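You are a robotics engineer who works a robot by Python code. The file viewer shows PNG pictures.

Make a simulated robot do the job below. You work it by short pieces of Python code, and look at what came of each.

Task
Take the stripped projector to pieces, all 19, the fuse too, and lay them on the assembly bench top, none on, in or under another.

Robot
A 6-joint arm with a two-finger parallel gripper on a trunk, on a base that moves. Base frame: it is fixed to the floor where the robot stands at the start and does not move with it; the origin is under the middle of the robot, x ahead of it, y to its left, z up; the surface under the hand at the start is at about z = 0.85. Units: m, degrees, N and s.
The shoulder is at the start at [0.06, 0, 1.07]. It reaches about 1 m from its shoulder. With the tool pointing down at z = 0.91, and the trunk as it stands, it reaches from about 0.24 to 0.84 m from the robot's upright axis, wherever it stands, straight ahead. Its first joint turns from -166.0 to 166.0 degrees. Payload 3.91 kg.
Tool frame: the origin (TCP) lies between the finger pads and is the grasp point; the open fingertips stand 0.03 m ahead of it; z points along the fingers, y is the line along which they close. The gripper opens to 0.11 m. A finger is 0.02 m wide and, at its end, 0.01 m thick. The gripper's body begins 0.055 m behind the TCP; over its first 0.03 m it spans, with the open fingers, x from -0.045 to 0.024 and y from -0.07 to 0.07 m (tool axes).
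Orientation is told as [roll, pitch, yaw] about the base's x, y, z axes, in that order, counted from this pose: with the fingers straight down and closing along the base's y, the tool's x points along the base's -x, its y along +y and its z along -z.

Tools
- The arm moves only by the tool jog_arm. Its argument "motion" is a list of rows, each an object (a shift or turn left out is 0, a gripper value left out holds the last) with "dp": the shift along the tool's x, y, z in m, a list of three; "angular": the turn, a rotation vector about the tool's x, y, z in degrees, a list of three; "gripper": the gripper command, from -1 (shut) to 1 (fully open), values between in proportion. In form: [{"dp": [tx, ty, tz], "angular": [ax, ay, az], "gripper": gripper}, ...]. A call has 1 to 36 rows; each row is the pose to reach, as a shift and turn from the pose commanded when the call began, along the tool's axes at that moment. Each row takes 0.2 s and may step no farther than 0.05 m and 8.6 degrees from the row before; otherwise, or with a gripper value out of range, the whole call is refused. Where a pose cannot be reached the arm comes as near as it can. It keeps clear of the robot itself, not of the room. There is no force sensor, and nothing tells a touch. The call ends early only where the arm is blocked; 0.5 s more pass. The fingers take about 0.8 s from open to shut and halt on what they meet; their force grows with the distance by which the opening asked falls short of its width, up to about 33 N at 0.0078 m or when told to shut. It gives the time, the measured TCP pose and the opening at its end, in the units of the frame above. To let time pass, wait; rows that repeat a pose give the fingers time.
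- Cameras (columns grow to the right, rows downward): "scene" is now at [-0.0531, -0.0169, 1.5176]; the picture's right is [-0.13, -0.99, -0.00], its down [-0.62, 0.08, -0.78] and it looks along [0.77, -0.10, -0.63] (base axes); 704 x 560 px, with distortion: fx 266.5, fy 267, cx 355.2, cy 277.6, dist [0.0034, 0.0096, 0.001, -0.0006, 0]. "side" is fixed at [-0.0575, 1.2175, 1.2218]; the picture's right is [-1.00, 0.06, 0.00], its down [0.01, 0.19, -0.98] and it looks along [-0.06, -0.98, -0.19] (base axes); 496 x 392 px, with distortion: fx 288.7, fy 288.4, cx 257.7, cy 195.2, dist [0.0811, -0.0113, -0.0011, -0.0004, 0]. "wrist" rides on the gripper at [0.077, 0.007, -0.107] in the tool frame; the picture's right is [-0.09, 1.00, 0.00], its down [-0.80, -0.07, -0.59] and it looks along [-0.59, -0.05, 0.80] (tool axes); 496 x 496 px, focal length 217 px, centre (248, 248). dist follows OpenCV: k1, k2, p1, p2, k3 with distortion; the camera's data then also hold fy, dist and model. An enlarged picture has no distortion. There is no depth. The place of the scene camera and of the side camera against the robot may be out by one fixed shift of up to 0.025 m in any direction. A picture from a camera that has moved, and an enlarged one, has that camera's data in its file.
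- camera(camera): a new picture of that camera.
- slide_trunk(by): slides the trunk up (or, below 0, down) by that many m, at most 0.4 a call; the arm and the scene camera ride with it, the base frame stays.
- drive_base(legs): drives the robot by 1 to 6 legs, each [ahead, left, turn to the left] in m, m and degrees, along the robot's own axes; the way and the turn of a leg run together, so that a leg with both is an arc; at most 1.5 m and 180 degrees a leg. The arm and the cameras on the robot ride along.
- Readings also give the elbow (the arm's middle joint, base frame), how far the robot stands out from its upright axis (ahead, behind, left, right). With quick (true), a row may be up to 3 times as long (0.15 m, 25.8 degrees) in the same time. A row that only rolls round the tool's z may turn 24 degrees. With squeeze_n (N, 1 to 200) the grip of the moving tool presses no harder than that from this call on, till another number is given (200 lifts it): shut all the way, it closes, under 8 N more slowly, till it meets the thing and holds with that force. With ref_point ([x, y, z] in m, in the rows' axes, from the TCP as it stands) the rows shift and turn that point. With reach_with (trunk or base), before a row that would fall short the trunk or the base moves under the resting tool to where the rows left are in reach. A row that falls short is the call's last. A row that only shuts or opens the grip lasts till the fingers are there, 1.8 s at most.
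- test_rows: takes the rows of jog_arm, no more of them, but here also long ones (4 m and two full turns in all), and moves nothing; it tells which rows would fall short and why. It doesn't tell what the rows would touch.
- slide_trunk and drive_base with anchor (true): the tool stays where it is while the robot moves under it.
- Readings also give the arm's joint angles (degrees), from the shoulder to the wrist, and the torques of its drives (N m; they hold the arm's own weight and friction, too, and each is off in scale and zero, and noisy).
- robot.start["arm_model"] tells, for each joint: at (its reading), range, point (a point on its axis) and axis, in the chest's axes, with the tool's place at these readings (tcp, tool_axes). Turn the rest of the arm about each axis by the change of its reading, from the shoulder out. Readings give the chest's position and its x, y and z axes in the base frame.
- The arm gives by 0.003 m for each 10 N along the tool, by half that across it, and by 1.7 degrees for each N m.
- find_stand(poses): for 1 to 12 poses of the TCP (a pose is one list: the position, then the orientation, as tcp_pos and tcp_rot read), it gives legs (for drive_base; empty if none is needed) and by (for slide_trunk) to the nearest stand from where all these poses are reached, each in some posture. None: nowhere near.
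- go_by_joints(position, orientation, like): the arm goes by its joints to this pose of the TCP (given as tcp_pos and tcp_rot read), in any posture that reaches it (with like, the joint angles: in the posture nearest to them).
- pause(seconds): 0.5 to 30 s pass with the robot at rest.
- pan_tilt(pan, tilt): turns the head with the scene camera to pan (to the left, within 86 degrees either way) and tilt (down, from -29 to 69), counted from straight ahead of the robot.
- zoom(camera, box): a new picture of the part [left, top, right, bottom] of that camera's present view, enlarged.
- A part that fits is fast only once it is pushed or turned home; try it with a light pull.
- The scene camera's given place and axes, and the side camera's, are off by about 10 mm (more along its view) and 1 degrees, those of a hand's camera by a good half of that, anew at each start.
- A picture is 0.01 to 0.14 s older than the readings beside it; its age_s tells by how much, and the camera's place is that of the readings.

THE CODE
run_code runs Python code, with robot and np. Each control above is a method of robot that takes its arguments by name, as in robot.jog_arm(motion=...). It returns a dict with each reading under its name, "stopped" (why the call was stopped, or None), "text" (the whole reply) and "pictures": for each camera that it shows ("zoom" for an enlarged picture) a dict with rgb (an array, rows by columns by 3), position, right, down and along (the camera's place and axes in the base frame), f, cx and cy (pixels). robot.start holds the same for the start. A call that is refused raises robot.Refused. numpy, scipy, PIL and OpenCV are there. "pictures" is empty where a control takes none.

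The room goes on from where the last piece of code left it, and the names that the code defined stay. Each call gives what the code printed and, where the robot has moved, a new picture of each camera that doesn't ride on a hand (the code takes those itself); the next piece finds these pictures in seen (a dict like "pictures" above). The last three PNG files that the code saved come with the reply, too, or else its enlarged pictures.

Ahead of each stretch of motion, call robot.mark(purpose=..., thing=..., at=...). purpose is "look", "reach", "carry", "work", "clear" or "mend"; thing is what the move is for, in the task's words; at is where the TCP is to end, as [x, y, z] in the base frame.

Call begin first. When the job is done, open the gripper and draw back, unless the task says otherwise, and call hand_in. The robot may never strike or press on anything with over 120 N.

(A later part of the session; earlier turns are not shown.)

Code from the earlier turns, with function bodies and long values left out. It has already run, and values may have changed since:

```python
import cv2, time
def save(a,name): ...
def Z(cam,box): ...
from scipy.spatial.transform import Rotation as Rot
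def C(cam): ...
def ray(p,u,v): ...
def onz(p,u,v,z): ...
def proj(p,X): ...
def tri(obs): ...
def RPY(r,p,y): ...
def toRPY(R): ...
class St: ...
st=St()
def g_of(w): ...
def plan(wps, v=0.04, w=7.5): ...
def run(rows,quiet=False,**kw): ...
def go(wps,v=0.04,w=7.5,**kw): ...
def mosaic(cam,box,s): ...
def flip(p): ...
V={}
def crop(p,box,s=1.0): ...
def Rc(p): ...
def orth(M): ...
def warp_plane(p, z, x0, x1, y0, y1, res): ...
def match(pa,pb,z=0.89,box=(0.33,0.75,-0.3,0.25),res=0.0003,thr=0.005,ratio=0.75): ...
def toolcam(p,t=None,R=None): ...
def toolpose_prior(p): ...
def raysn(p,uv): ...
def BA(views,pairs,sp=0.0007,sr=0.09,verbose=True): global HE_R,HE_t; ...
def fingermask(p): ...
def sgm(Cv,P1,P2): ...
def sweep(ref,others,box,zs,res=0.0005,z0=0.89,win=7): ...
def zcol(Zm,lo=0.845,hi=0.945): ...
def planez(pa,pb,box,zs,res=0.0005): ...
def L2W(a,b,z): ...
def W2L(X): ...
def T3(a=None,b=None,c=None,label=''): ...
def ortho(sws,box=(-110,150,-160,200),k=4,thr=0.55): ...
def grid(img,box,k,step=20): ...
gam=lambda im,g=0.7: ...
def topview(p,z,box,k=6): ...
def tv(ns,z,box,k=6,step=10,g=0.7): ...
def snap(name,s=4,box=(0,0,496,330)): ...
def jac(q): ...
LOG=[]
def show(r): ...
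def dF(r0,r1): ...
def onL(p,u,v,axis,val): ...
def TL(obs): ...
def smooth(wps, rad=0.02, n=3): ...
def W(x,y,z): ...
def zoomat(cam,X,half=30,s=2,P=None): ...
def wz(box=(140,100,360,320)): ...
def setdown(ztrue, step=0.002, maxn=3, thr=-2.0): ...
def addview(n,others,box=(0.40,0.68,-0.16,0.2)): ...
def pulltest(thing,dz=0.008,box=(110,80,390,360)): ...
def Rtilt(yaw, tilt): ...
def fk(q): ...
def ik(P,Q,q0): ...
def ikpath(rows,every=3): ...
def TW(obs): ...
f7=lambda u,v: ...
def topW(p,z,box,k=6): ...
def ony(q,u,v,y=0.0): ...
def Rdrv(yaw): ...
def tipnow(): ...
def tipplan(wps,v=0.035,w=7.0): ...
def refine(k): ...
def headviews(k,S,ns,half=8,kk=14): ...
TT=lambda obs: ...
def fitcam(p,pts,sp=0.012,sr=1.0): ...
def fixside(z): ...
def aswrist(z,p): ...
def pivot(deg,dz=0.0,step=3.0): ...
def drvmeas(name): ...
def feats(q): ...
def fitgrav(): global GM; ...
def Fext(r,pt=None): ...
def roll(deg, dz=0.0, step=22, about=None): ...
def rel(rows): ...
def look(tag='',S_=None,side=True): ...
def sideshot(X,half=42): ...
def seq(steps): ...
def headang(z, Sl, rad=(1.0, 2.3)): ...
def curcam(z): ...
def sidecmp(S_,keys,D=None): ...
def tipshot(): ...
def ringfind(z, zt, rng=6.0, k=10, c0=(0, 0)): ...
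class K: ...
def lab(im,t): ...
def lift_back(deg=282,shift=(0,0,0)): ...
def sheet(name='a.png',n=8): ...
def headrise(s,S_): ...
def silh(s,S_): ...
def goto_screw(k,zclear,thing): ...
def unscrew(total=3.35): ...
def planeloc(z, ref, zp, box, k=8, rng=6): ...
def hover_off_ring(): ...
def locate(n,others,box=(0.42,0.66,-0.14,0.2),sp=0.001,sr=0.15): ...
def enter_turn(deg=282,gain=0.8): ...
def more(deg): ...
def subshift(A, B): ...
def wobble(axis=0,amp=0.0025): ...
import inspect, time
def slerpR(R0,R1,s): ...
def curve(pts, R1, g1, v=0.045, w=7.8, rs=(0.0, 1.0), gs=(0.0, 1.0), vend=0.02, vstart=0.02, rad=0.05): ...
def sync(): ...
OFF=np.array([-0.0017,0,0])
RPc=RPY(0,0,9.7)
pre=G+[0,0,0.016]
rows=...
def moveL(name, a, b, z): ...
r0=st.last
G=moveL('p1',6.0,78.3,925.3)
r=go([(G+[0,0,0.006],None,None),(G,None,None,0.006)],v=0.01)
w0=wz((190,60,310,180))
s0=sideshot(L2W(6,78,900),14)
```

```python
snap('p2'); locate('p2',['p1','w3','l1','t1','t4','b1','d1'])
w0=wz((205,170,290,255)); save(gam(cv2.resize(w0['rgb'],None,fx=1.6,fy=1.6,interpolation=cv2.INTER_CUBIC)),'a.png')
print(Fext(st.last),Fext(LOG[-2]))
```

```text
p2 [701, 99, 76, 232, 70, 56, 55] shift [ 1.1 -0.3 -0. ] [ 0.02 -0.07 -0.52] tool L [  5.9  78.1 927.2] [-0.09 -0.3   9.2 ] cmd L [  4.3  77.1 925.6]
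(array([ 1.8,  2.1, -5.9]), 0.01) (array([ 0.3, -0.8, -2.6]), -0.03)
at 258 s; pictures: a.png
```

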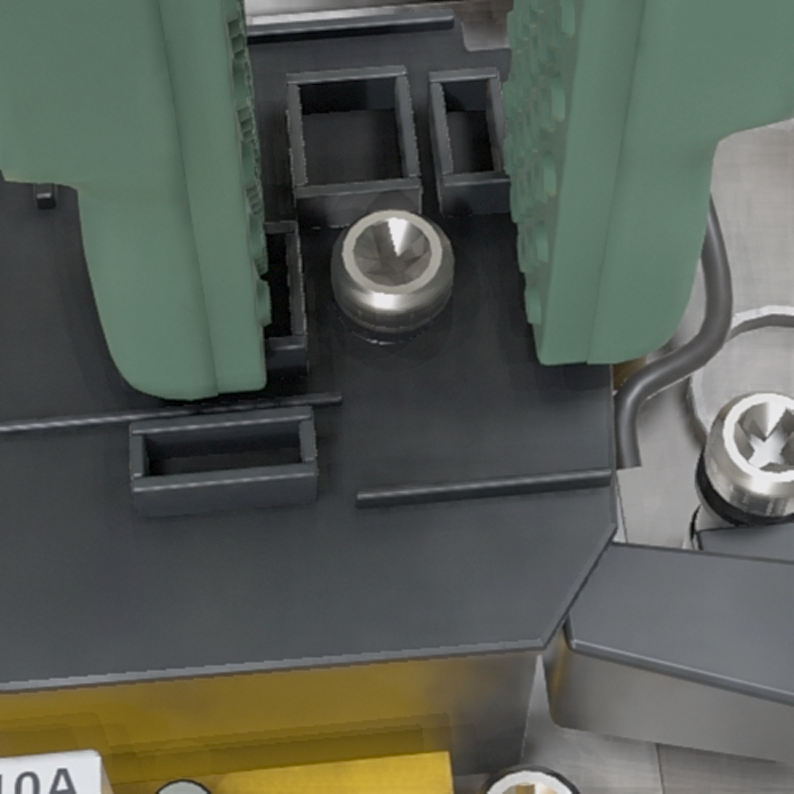

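```python
s0=sideshot(L2W(4,90,897),6); im=gam(s0['rgb'],0.6).copy(); im=cv2.resize(im,None,fx=2,fy=2,interpolation=cv2.INTER_CUBIC)
print(s0['f'],s0['rgb'].shape)
save(im,'a.png')
for z in (894,895,896,897):
    pass
save(np.vstack([tv(['p1','t4','w3','l1'],z,(-12,26,66,102),10,5) for z in (895,897)]),'b.png')
```

```text
4658.7 (388, 496, 3)
at 258 s; pictures: a.png, b.png
```

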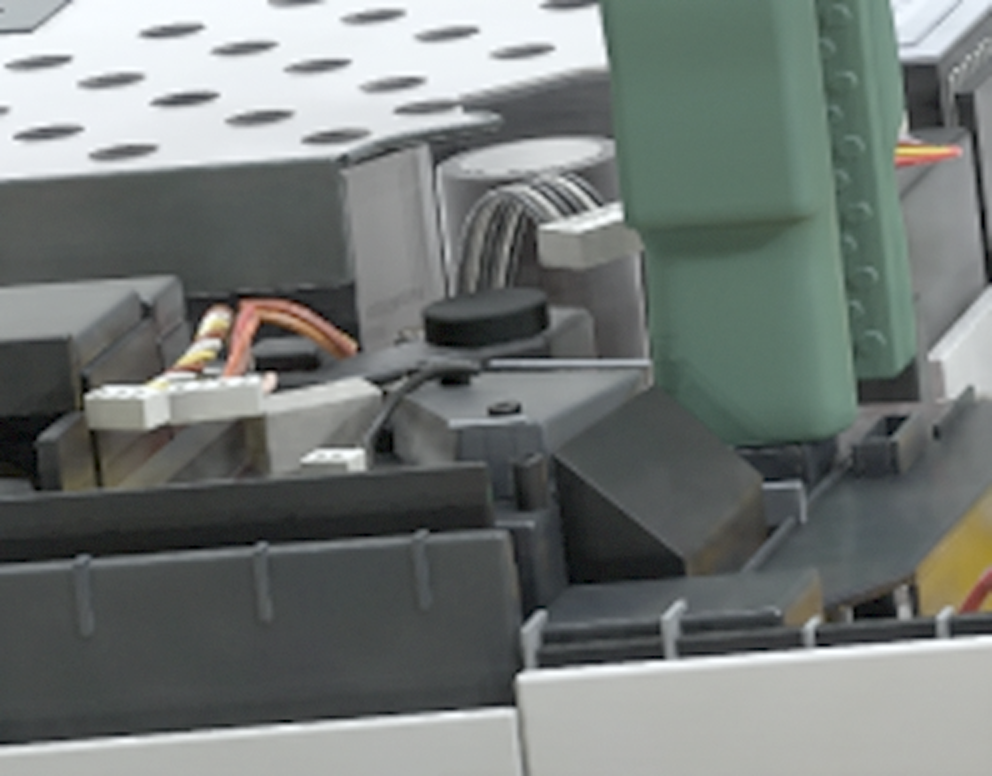

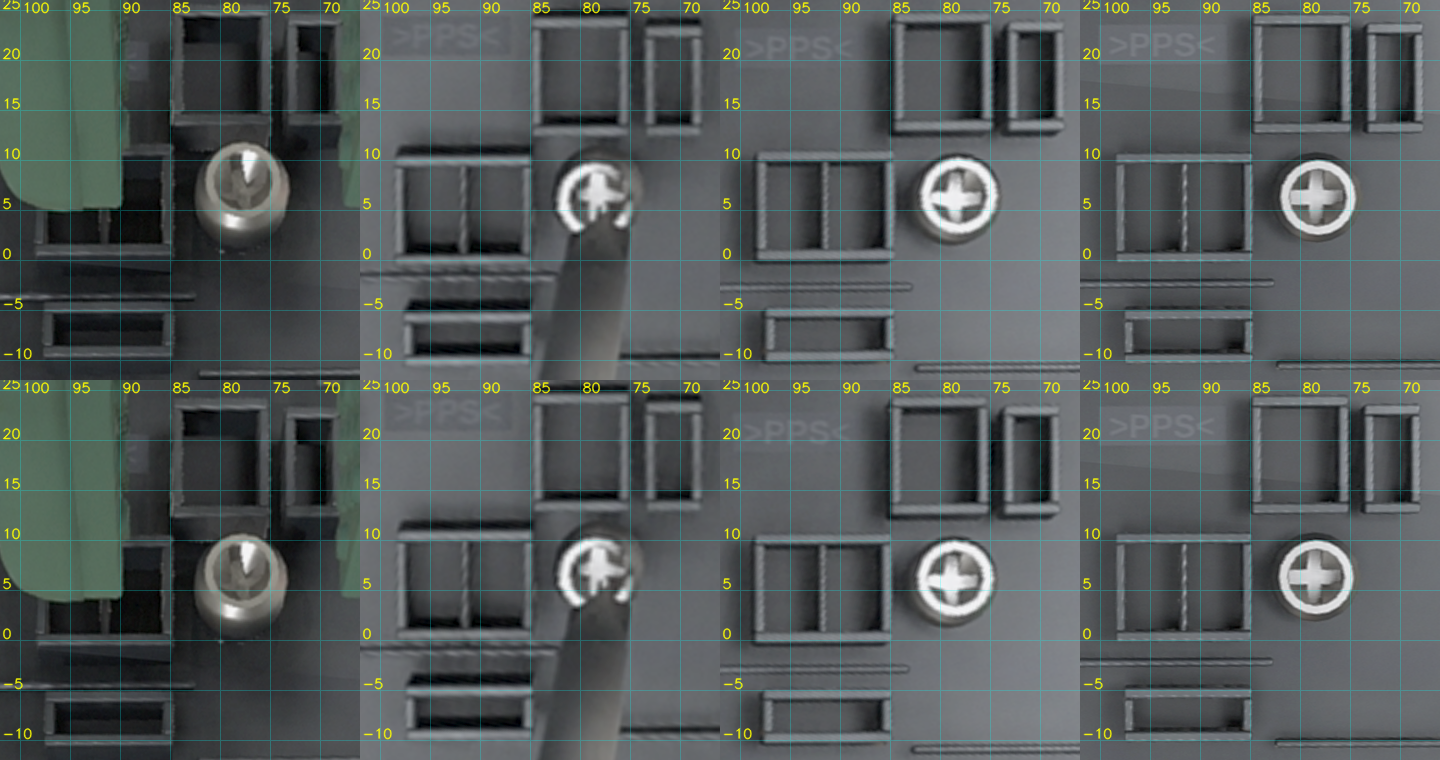

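```python
def wshot(box=(205,170,290,255),k=1.3): return gam(cv2.resize(wz(box)['rgb'],None,fx=k,fy=k,interpolation=cv2.INTER_CUBIC))
r=run([(st.p,st.R,-1)],squeeze_n=12); i0=wshot(); r0=r
robot.mark(purpose='work',thing='cover screw',at=[float(x) for x in st.p+[0,0,0.008]])
if r['grip_width']>0.005:
    r=go([(st.p+[0,0,0.008],None,None)],v=0.004); print(dF(r0,r),Fext(r))
save(np.hstack([i0,wshot()]),'a.png')
```

```text
t 259.6 L [  4.8  78.4 927.1] pos [0.4922, 0.0782, 0.9271] rot [0.0, 0.1, 9.9] w 0.0078 stop None 
  err mm [0.3 1.4 1.5] J [-18.8, 39.0, 0.0, 99.4, 0.0, 41.5, 8.9] T [0.64, -16.09, 0.56, -4.19, -0.58, -0.11, 0.0]
t 260.3 L [  4.7  78.  935.3] pos [0.4922, 0.0778, 0.9353] rot [0.0, 0.1, 9.9] w 0.0076 stop None 
  err mm [0.3 1.  1.7] J [-18.6, 38.1, 0.0, 99.2, 0.0, 42.6, 8.7] T [0.8, -18.05, 0.04, -4.58, -0.8, -0.02, 0.07]
[-0.5 -0.6  4.3] (array([ 0.1, -0.5, -0.4]), 0.0)
at 260 s; pictures: scene, side, a.png
```

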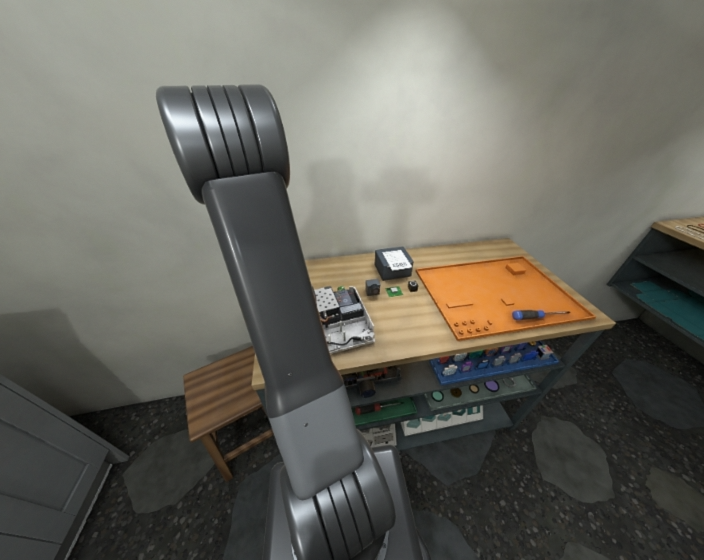

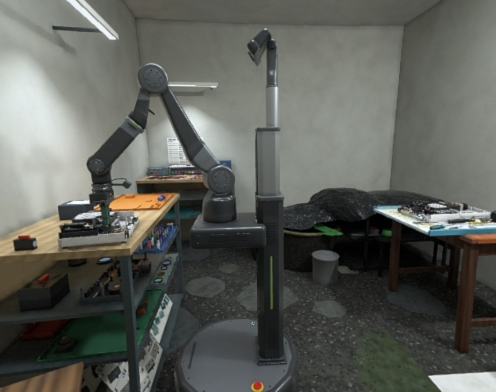

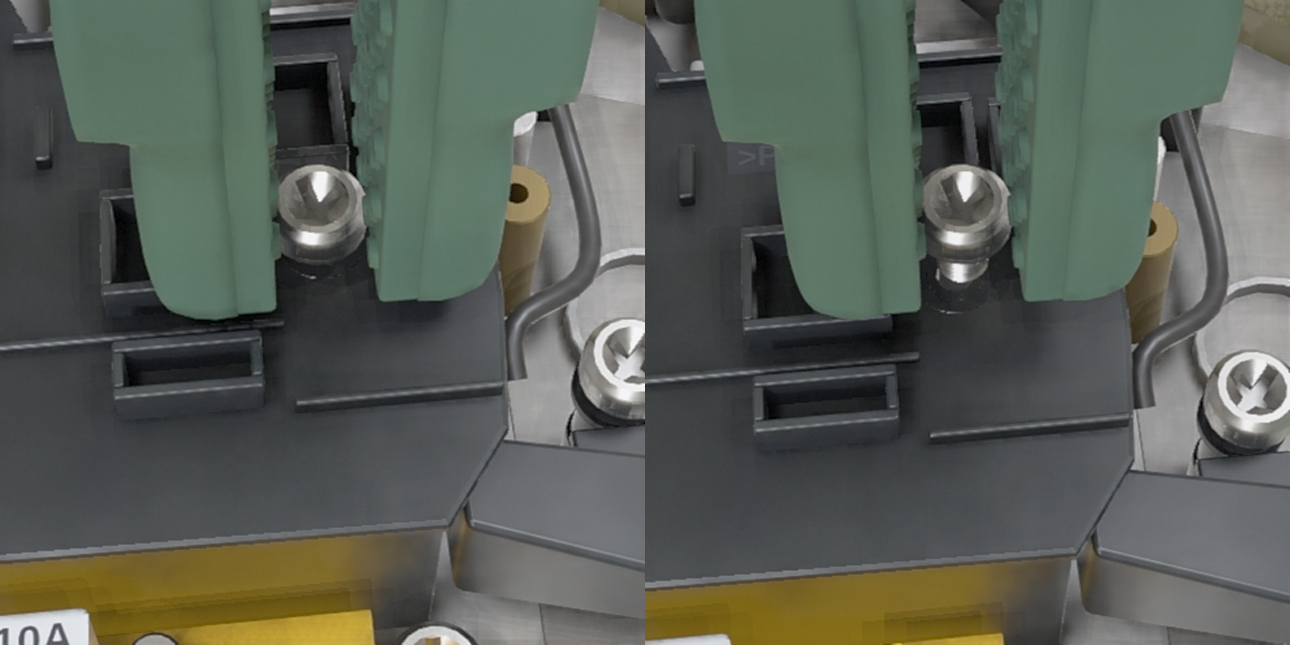

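```python
sync()
RS=Rtilt(0,30)
def place_pose(x,y,h,R,pt): return W(x,y,0.847+h)-R@np.array(pt)
dst=place_pose(0.525,-0.225,0.0,RS,(0,0,0.042)); hov=dst+[0,0,0.016]
robot.mark(purpose='carry',thing='cover screw',at=[float(x) for x in dst])
rows=curve([W(st.p[0],st.p[1],0.992),W(0.51,-0.06,0.992),W(hov[0],hov[1],0.975),hov],RS,-1,rs=(0.15,0.85),vstart=0.008,vend=0.01,rad=0.04)
print(len(rows)); r=run(rows)
z=zoomat('scene',st.p+RS@[0,0,0.035],20,1)
save(np.hstack([gam(z['rgb']),cv2.resize(wshot(),(563,563))]),'a.png'); ZS=z
```

```text
12
t 263.3 L [   9.6 -231.8  900.1] pos [0.5465, -0.2273, 0.9001] rot [-0.1, 29.9, -0.2] w 0.0076 stop None 
  err mm [ 0.5 -2.3  0.7] J [15.2, 61.5, 0.0, 63.5, -7.5, 84.0, -12.2] T [0.88, -26.5, 0.14, -5.54, -0.96, 0.47, 0.02]
at 263 s; pictures: scene, side, a.png
```

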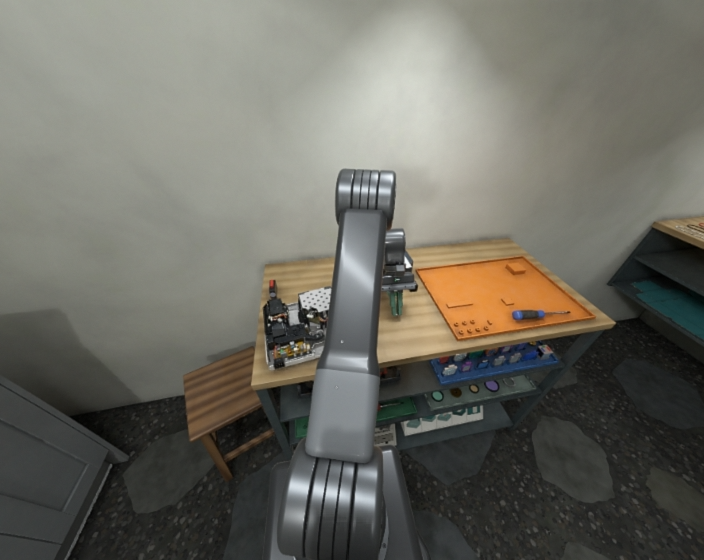

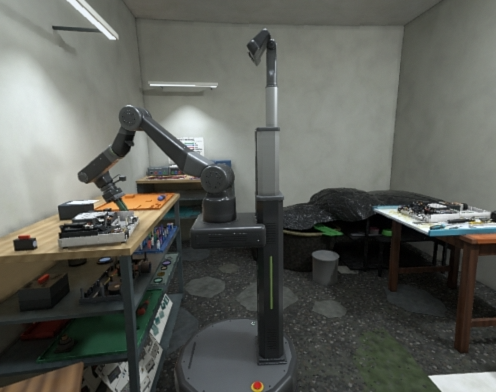

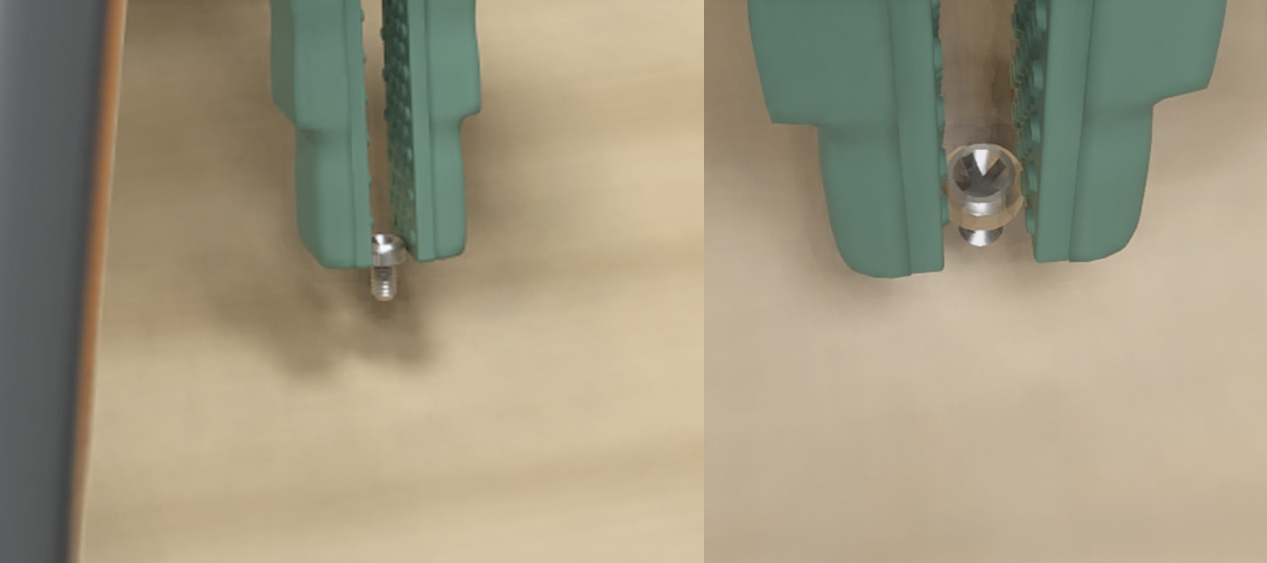

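```python
r0=st.last; off=r0['tcp_pos'][2]-st.p[2]
r=go([(W(st.p[0],st.p[1],0.888-off),None,None,0.012),(W(st.p[0],st.p[1],0.8815-off),None,None,0.004)]); print(dF(r0,r),Fext(r))
z=zoomat('scene',st.p+RS@[0,0,0.035],20,1)
save(np.hstack([gam(z['rgb']),cv2.resize(wshot(),(563,563))]),'a.png')
```

```text
t 264.4 L [  10.7 -230.7  884. ] pos [0.5474, -0.226, 0.884] rot [-0.2, 29.9, -0.2] w 0.0076 stop None 
  err mm [ 1.4 -1.   3.2] J [15.1, 63.2, 0.0, 63.1, -7.6, 82.8, -12.0] T [0.58, -19.86, 0.62, -2.68, -0.05, -0.32, 0.14]
[ -1.9   0.5 -11.6] (array([ -2.3,   0.3, -12.5]), 0.08)
at 264 s; pictures: scene, side, a.png
```

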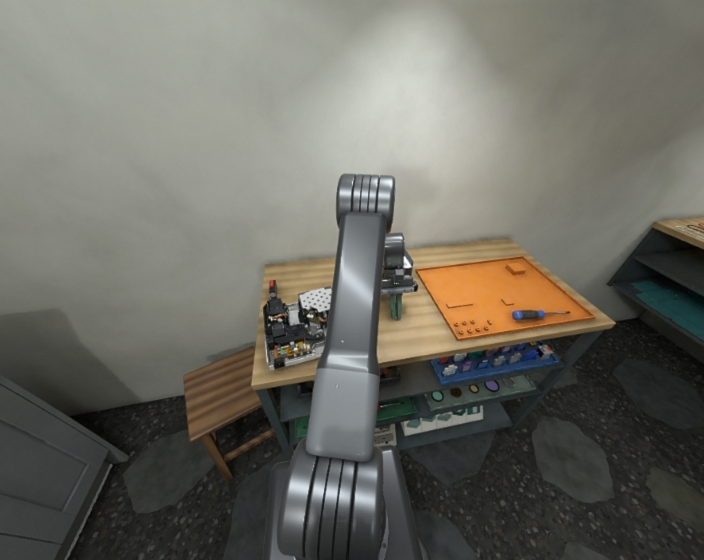

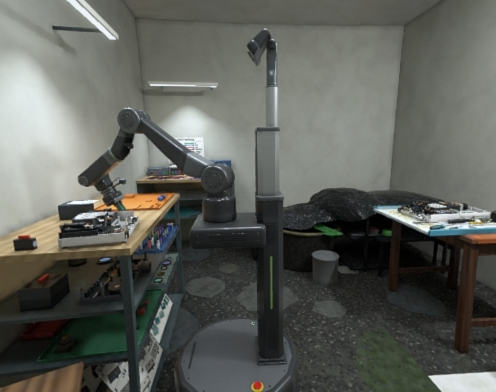

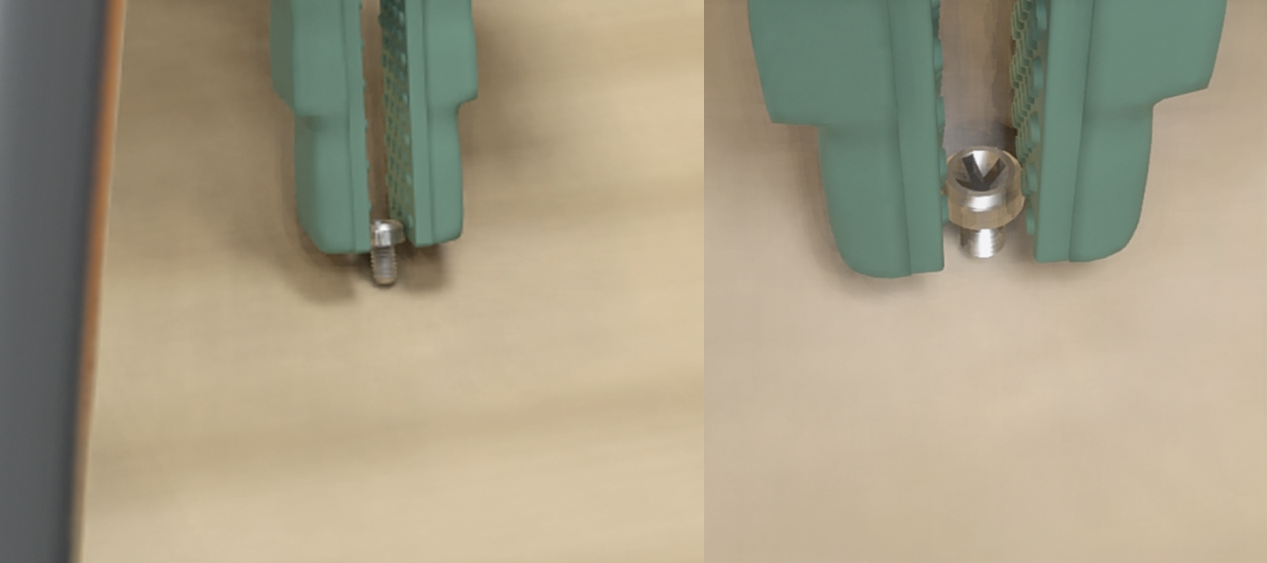

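```python
robot.mark(purpose='clear',thing='cover screw',at=[float(x) for x in st.p+[0,0,0.003]])
r=run([(st.p+[0,0,0.0025],st.R,-1),(st.p+[0,0,0.0025],st.R,g_of(0.0125))]); print(Fext(r))
i0=wshot(); time.sleep(0.5); i1=wshot()
z=zoomat('scene',st.p+RS@[0,0,0.035],20,1)
save(np.hstack([gam(z['rgb']),cv2.resize(i0,(563,563)),cv2.resize(i1,(563,563))]),'a.png')
```

```text
t 265.9 L [  10.7 -230.   881.4] pos [0.5473, -0.2253, 0.8814] rot [-0.2, 30.0, -0.3] w 0.0126 stop None 
  err mm [ 1.3 -0.3 -1.9] J [15.0, 63.2, 0.0, 63.4, -7.5, 82.4, -11.8] T [-0.08, -27.0, 0.13, -5.02, -0.89, 0.56, 0.14]
(array([-0.5,  0.6, -0.3]), 0.08)
at 266 s; pictures: scene, side, a.png
```

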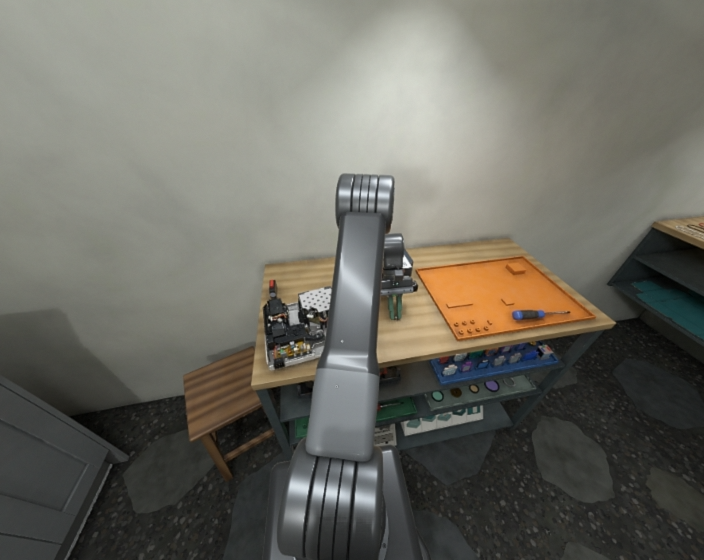

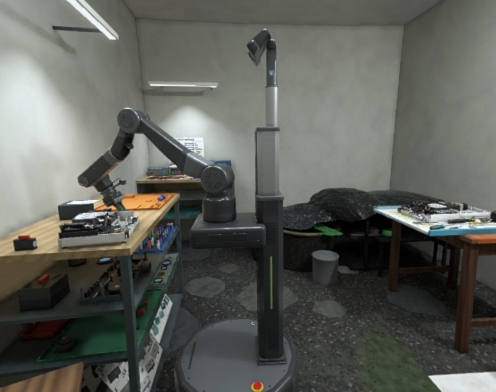

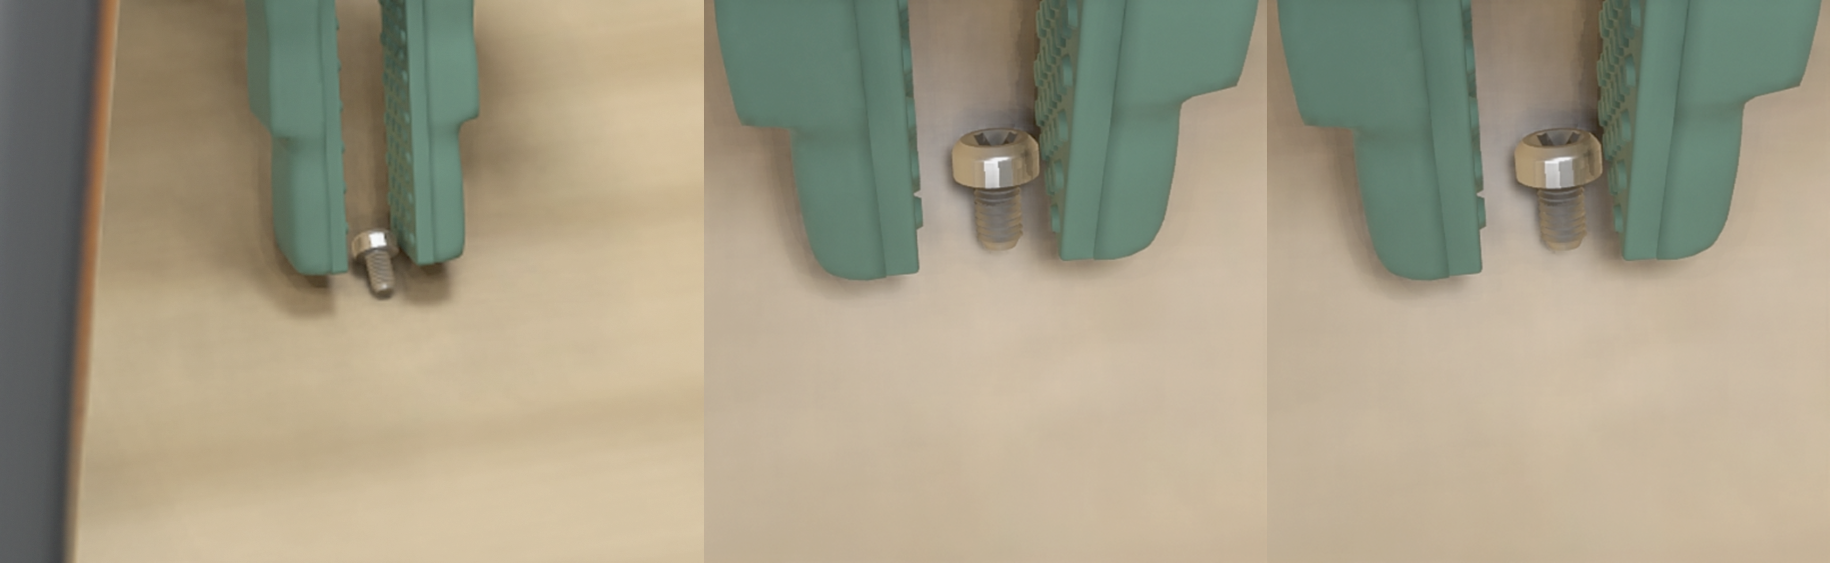

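```python
sync()
RQ=RPY(0,0,99.7)
G=L2W(95.4,103.0,940.5)+OFF; pre=G+[0,0,0.022]
robot.mark(purpose='reach',thing='fan screw (rear)',at=[float(x) for x in G])
rows=curve([st.p+[0.012,0,0.105],W(pre[0],pre[1],1.005),pre],RQ,g_of(0.017),rs=(0.08,0.85),gs=(0.1,0.4),vstart=0.012,vend=0.01,rad=0.05)
print(len(rows)); r=run(rows)
snap('p3'); P_,Q_=locate('p3',['p1','w3','l1','t1','t4','t3','t6','t5','b1','d1','c1'])
save(gam(V['p3']['rgb']),'a.png')
```

```text
18
t 270.7 L [ 92.7 103.4 964.5] pos [0.575, 0.1169, 0.9645] rot [-0.1, -0.4, 99.7] w 0.0174 stop None 
  err mm [-1. -0.  2.] J [-19.7, 43.0, 0.0, 82.1, 0.3, 54.6, -80.1] T [0.76, -21.83, 0.3, -5.82, -0.78, -0.15, 0.07]
p3 [26, 52, 33, 36, 75, 23, 45, 44, 22, 14, 10] shift [ 2.1 -0.8 -0.3] [-0.03  0.04 -0.53] tool L [ 94.8 102.3 964. ] [-0.14 -0.43 99.11] cmd L [ 93.7 103.3 962.5]
at 271 s; pictures: scene, side, a.png
```

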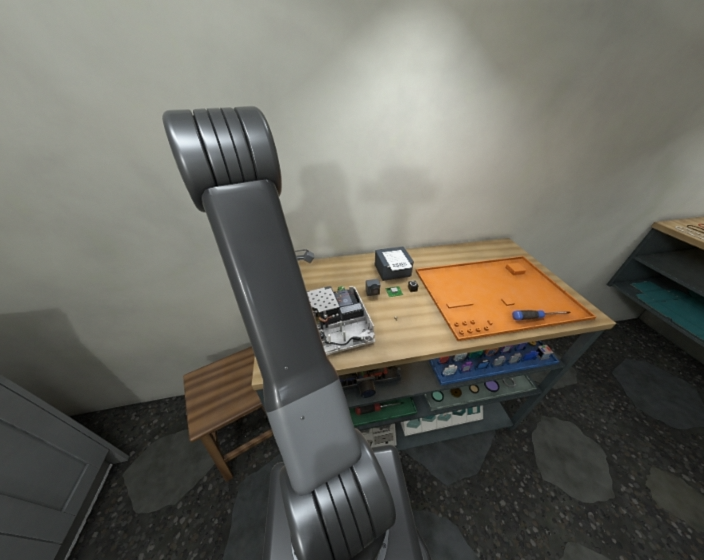

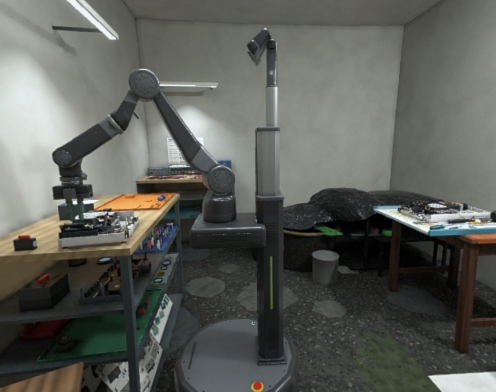

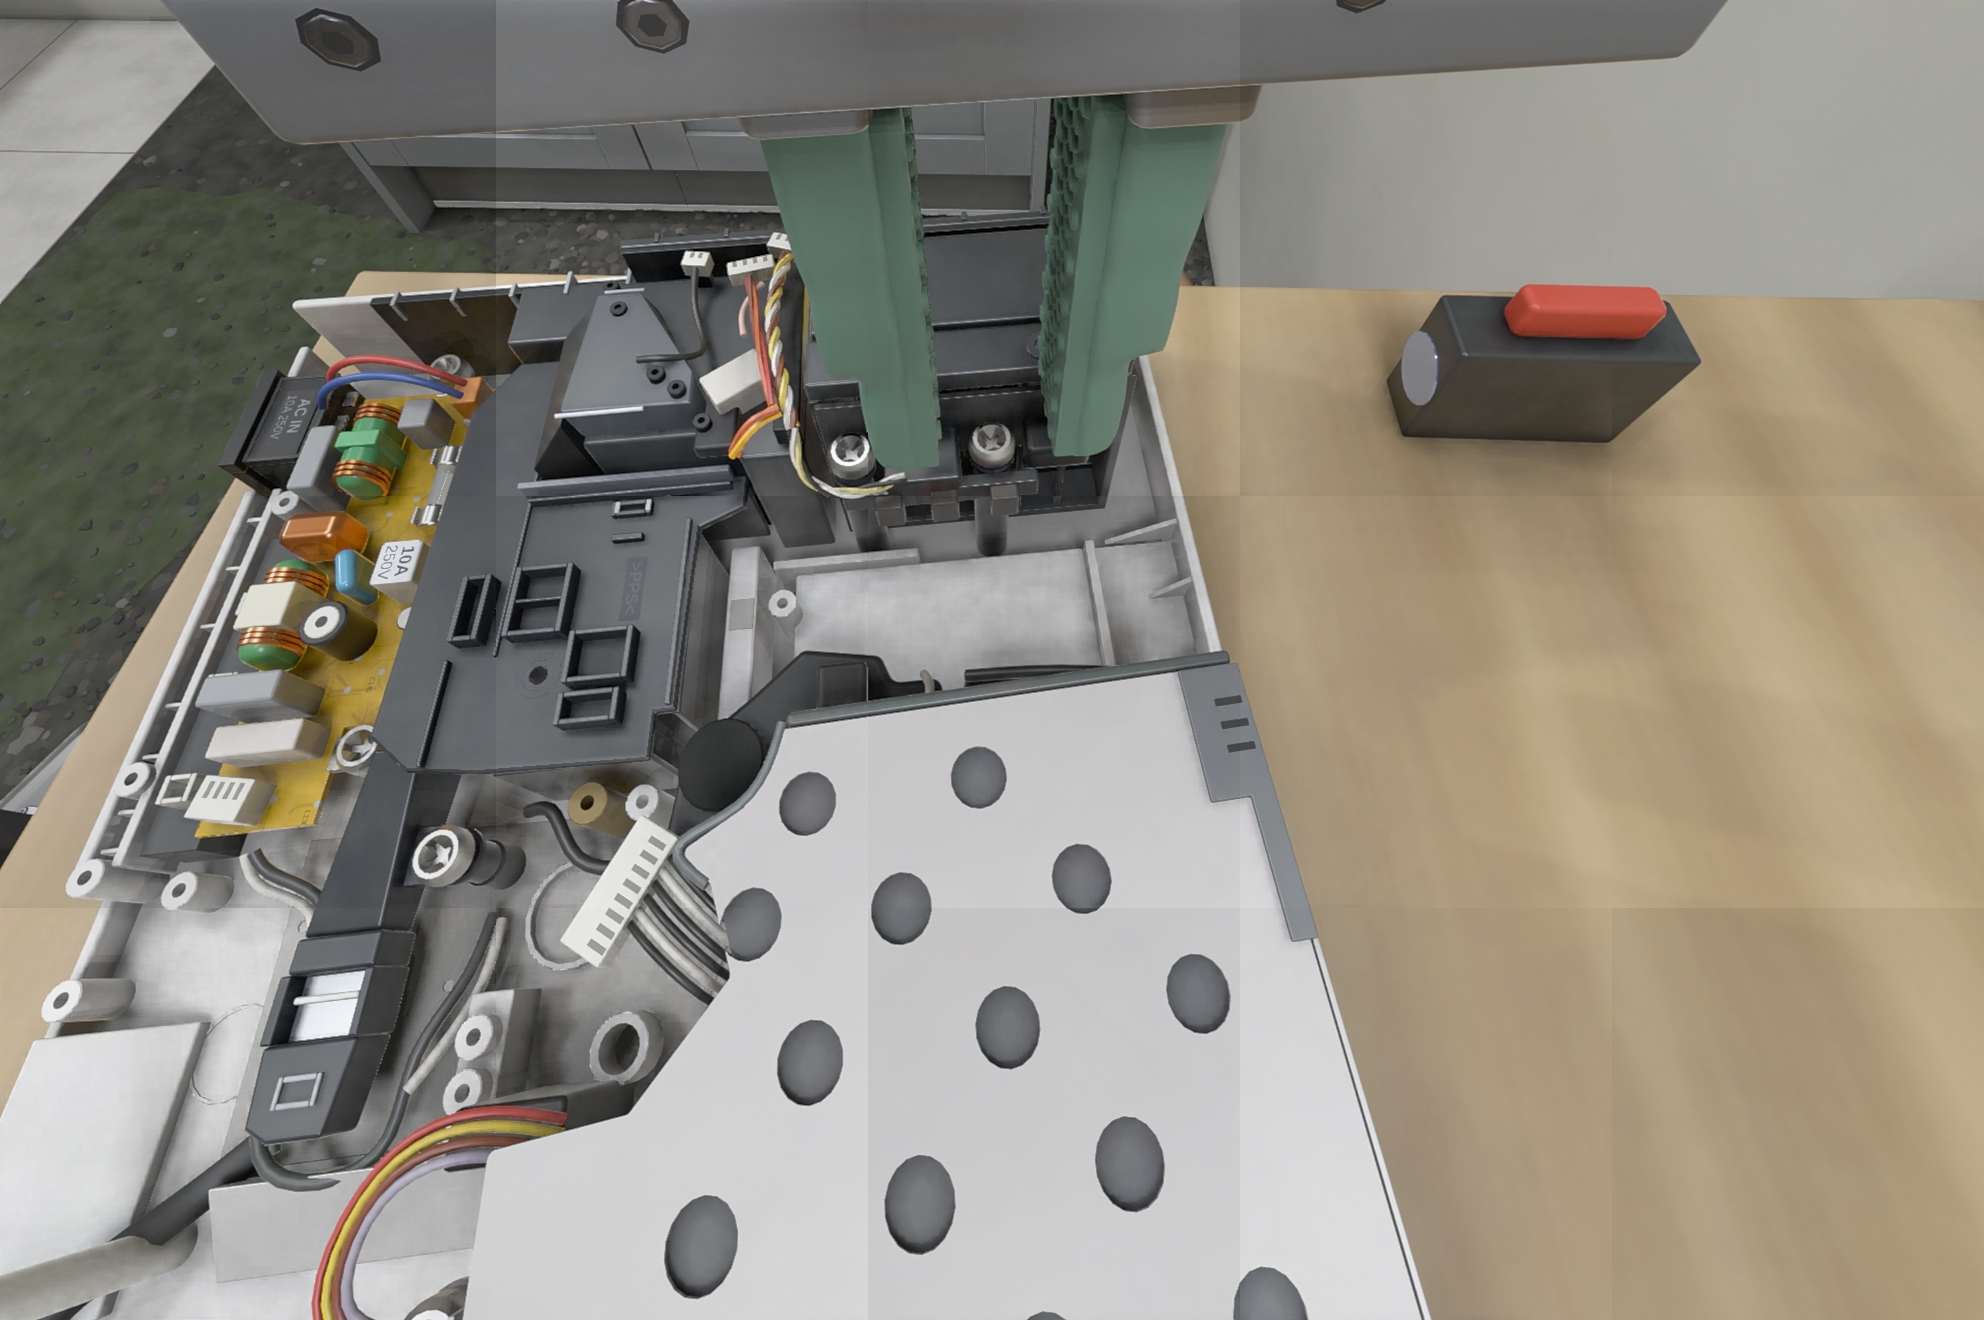

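```python
save(np.vstack([tv(['p3','t4','w3','t5'],z,(58,118,96,128),8,5) for z in (909,913.8,921)]),'a.png')
save(wshot((195,170,300,260),2),'b.png')
```

```text
at 271 s; pictures: a.png, b.png
```

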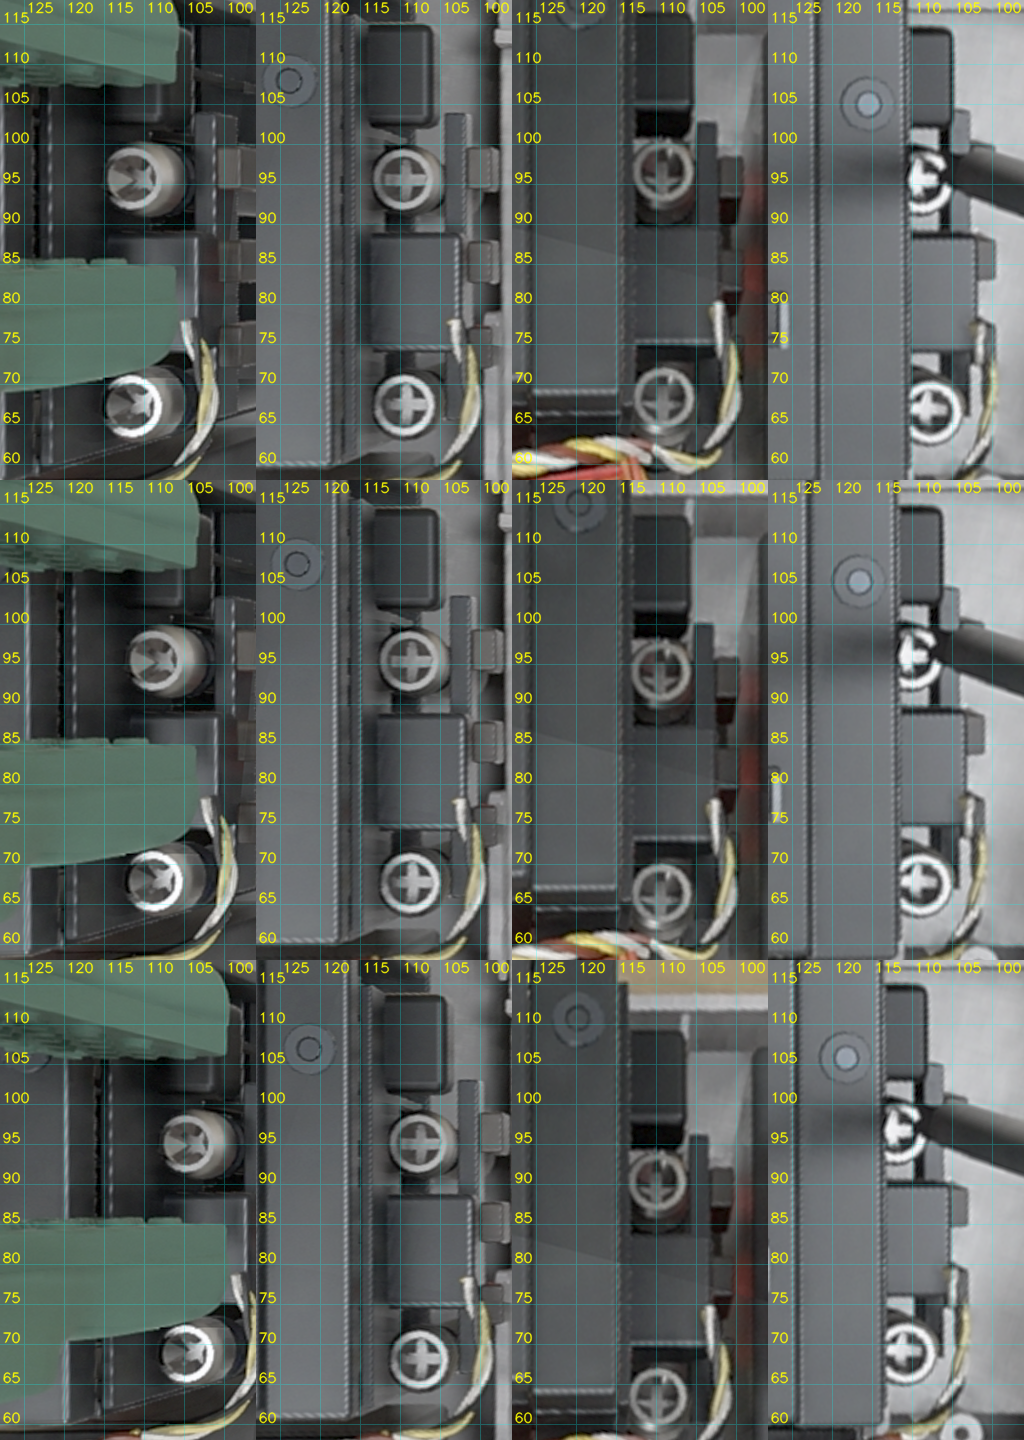

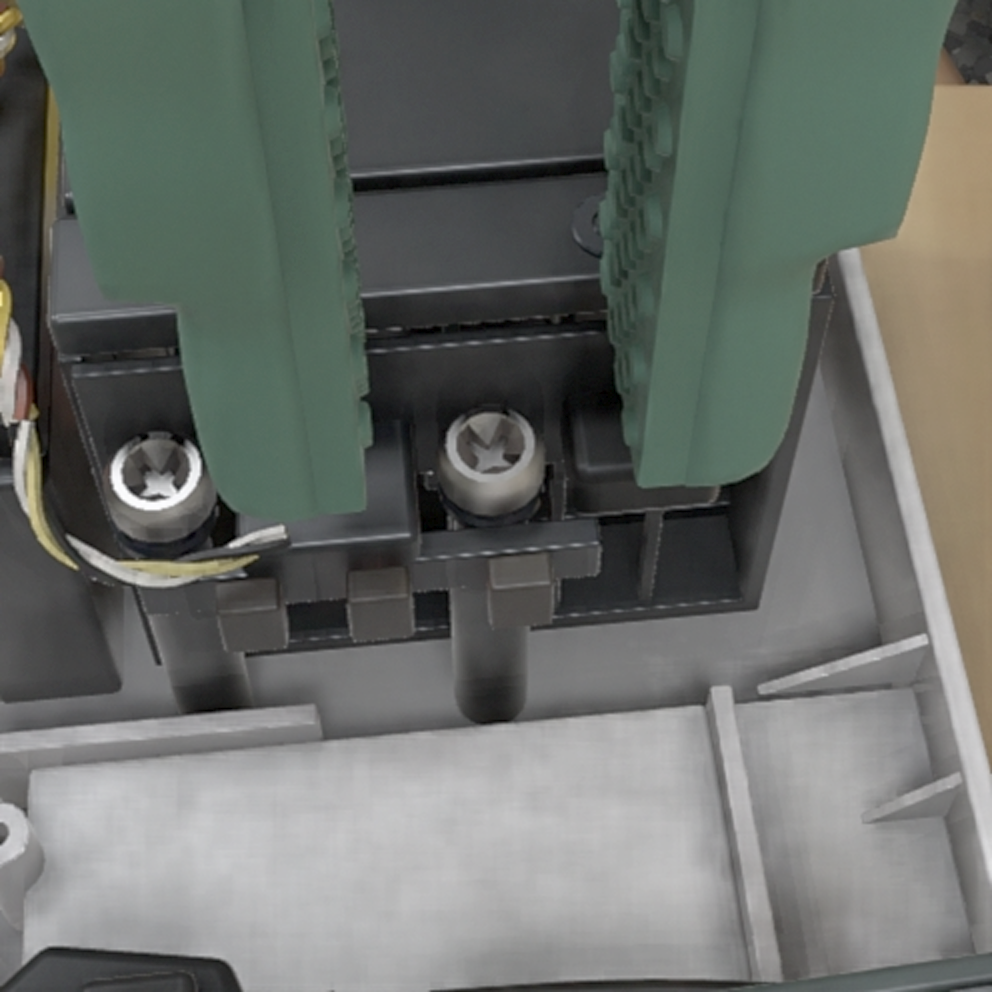

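```python
r0=st.last
G=moveL('p3',95.2,103.4,940.8)
r=go([(G+[0,0,0.006],None,None),(G,None,None,0.004)],v=0.01); print(dF(r0,r),Fext(r))
snap('p4'); locate('p4',['p3','w3','l1','t4','t5','t6'])
save(wshot(),'a.png')
```

```text
t 271.7 L [ 93.9 104.9 945.3] pos [0.5759, 0.1186, 0.9453] rot [-0.2, -0.3, 99.7] w 0.018 stop None 
  err mm [-0.3  0.5  6. ] J [-19.9, 45.0, 0.0, 82.6, 0.3, 52.1, -79.9] T [-0.6, -17.64, 0.15, -4.76, -0.38, -0.26, 0.14]
[ 0.5  1.3 -7.1] (array([ 0.4,  1.3, -7.1]), 0.08)
p4 [546, 42, 30, 57, 28, 51] shift [ 1.9 -0.5 -0.9] [ 0.09  0.12 -0.57] tool L [ 95.4 103.9 943.7] [-0.12 -0.4  99.16] cmd L [ 94.1 104.4 939.3]
at 272 s; pictures: scene, side, a.png
```

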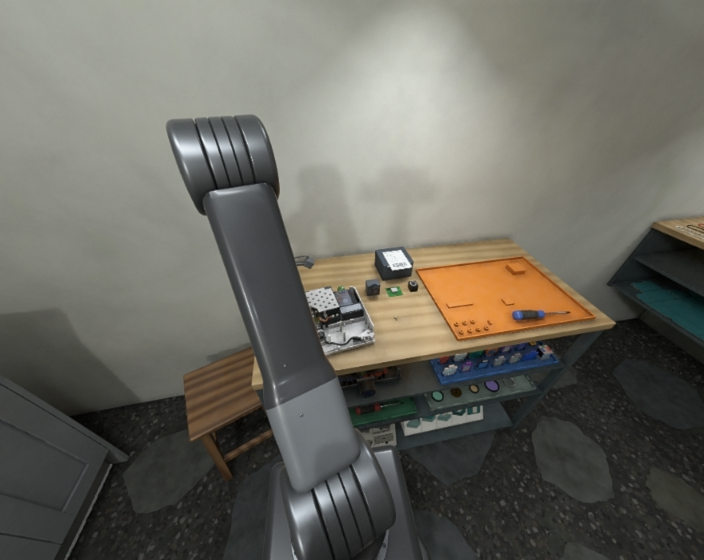

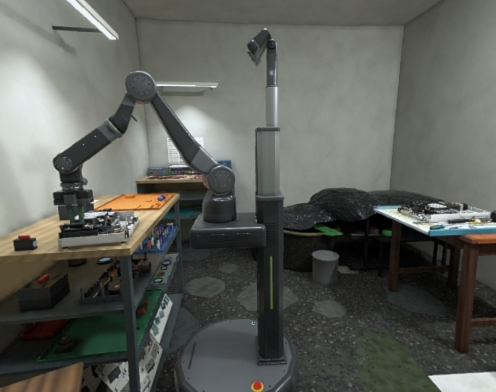

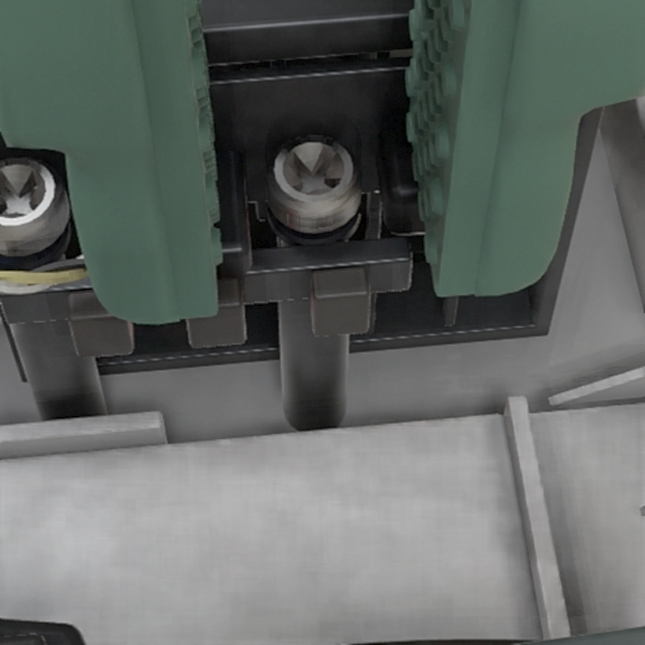

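```python
wv=wz((205,170,290,255)); k=1.3
tc=toolcam(wv)
def ontool(p,u,v,ax,val):
    o,d=ray(p,u,v); i='xyz'.index(ax); return ((o+d*(val/1000-o[i])/d[i])*1000).round(1)
print('head now',ontool(tc,314/k,172/k,'x',-5.2),' first pick',ontool(tc,320/k,199/k,'x',-0.6))
print('tip corners',ontool(tc,216/k,316/k,'x',10),ontool(tc,440/k,296/k,'x',10),ontool(tc,216/k,316/k,'z',30),ontool(tc,440/k,296/k,'z',30))
save(np.vstack([tv(['p4','p3','t4','t5','l1'],z,(70,118,96,120),10,5) for z in (910.5,912.7)]),'a.png')
s0=sideshot(L2W(95,104,915),14); save(cv2.resize(gam(s0['rgb'],0.6),None,fx=2,fy=2,interpolation=cv2.INTER_CUBIC),'b.png')
```

```text
head now [-5.2 -0.1 31.4]  first pick [-0.6 -0.3 28.8]
tip corners [10.   9.8 29.3] [10.  -9.8 29.1] [ 9.6  9.8 30. ] [ 9.6 -9.9 30. ]
at 272 s; pictures: a.png, b.png
```

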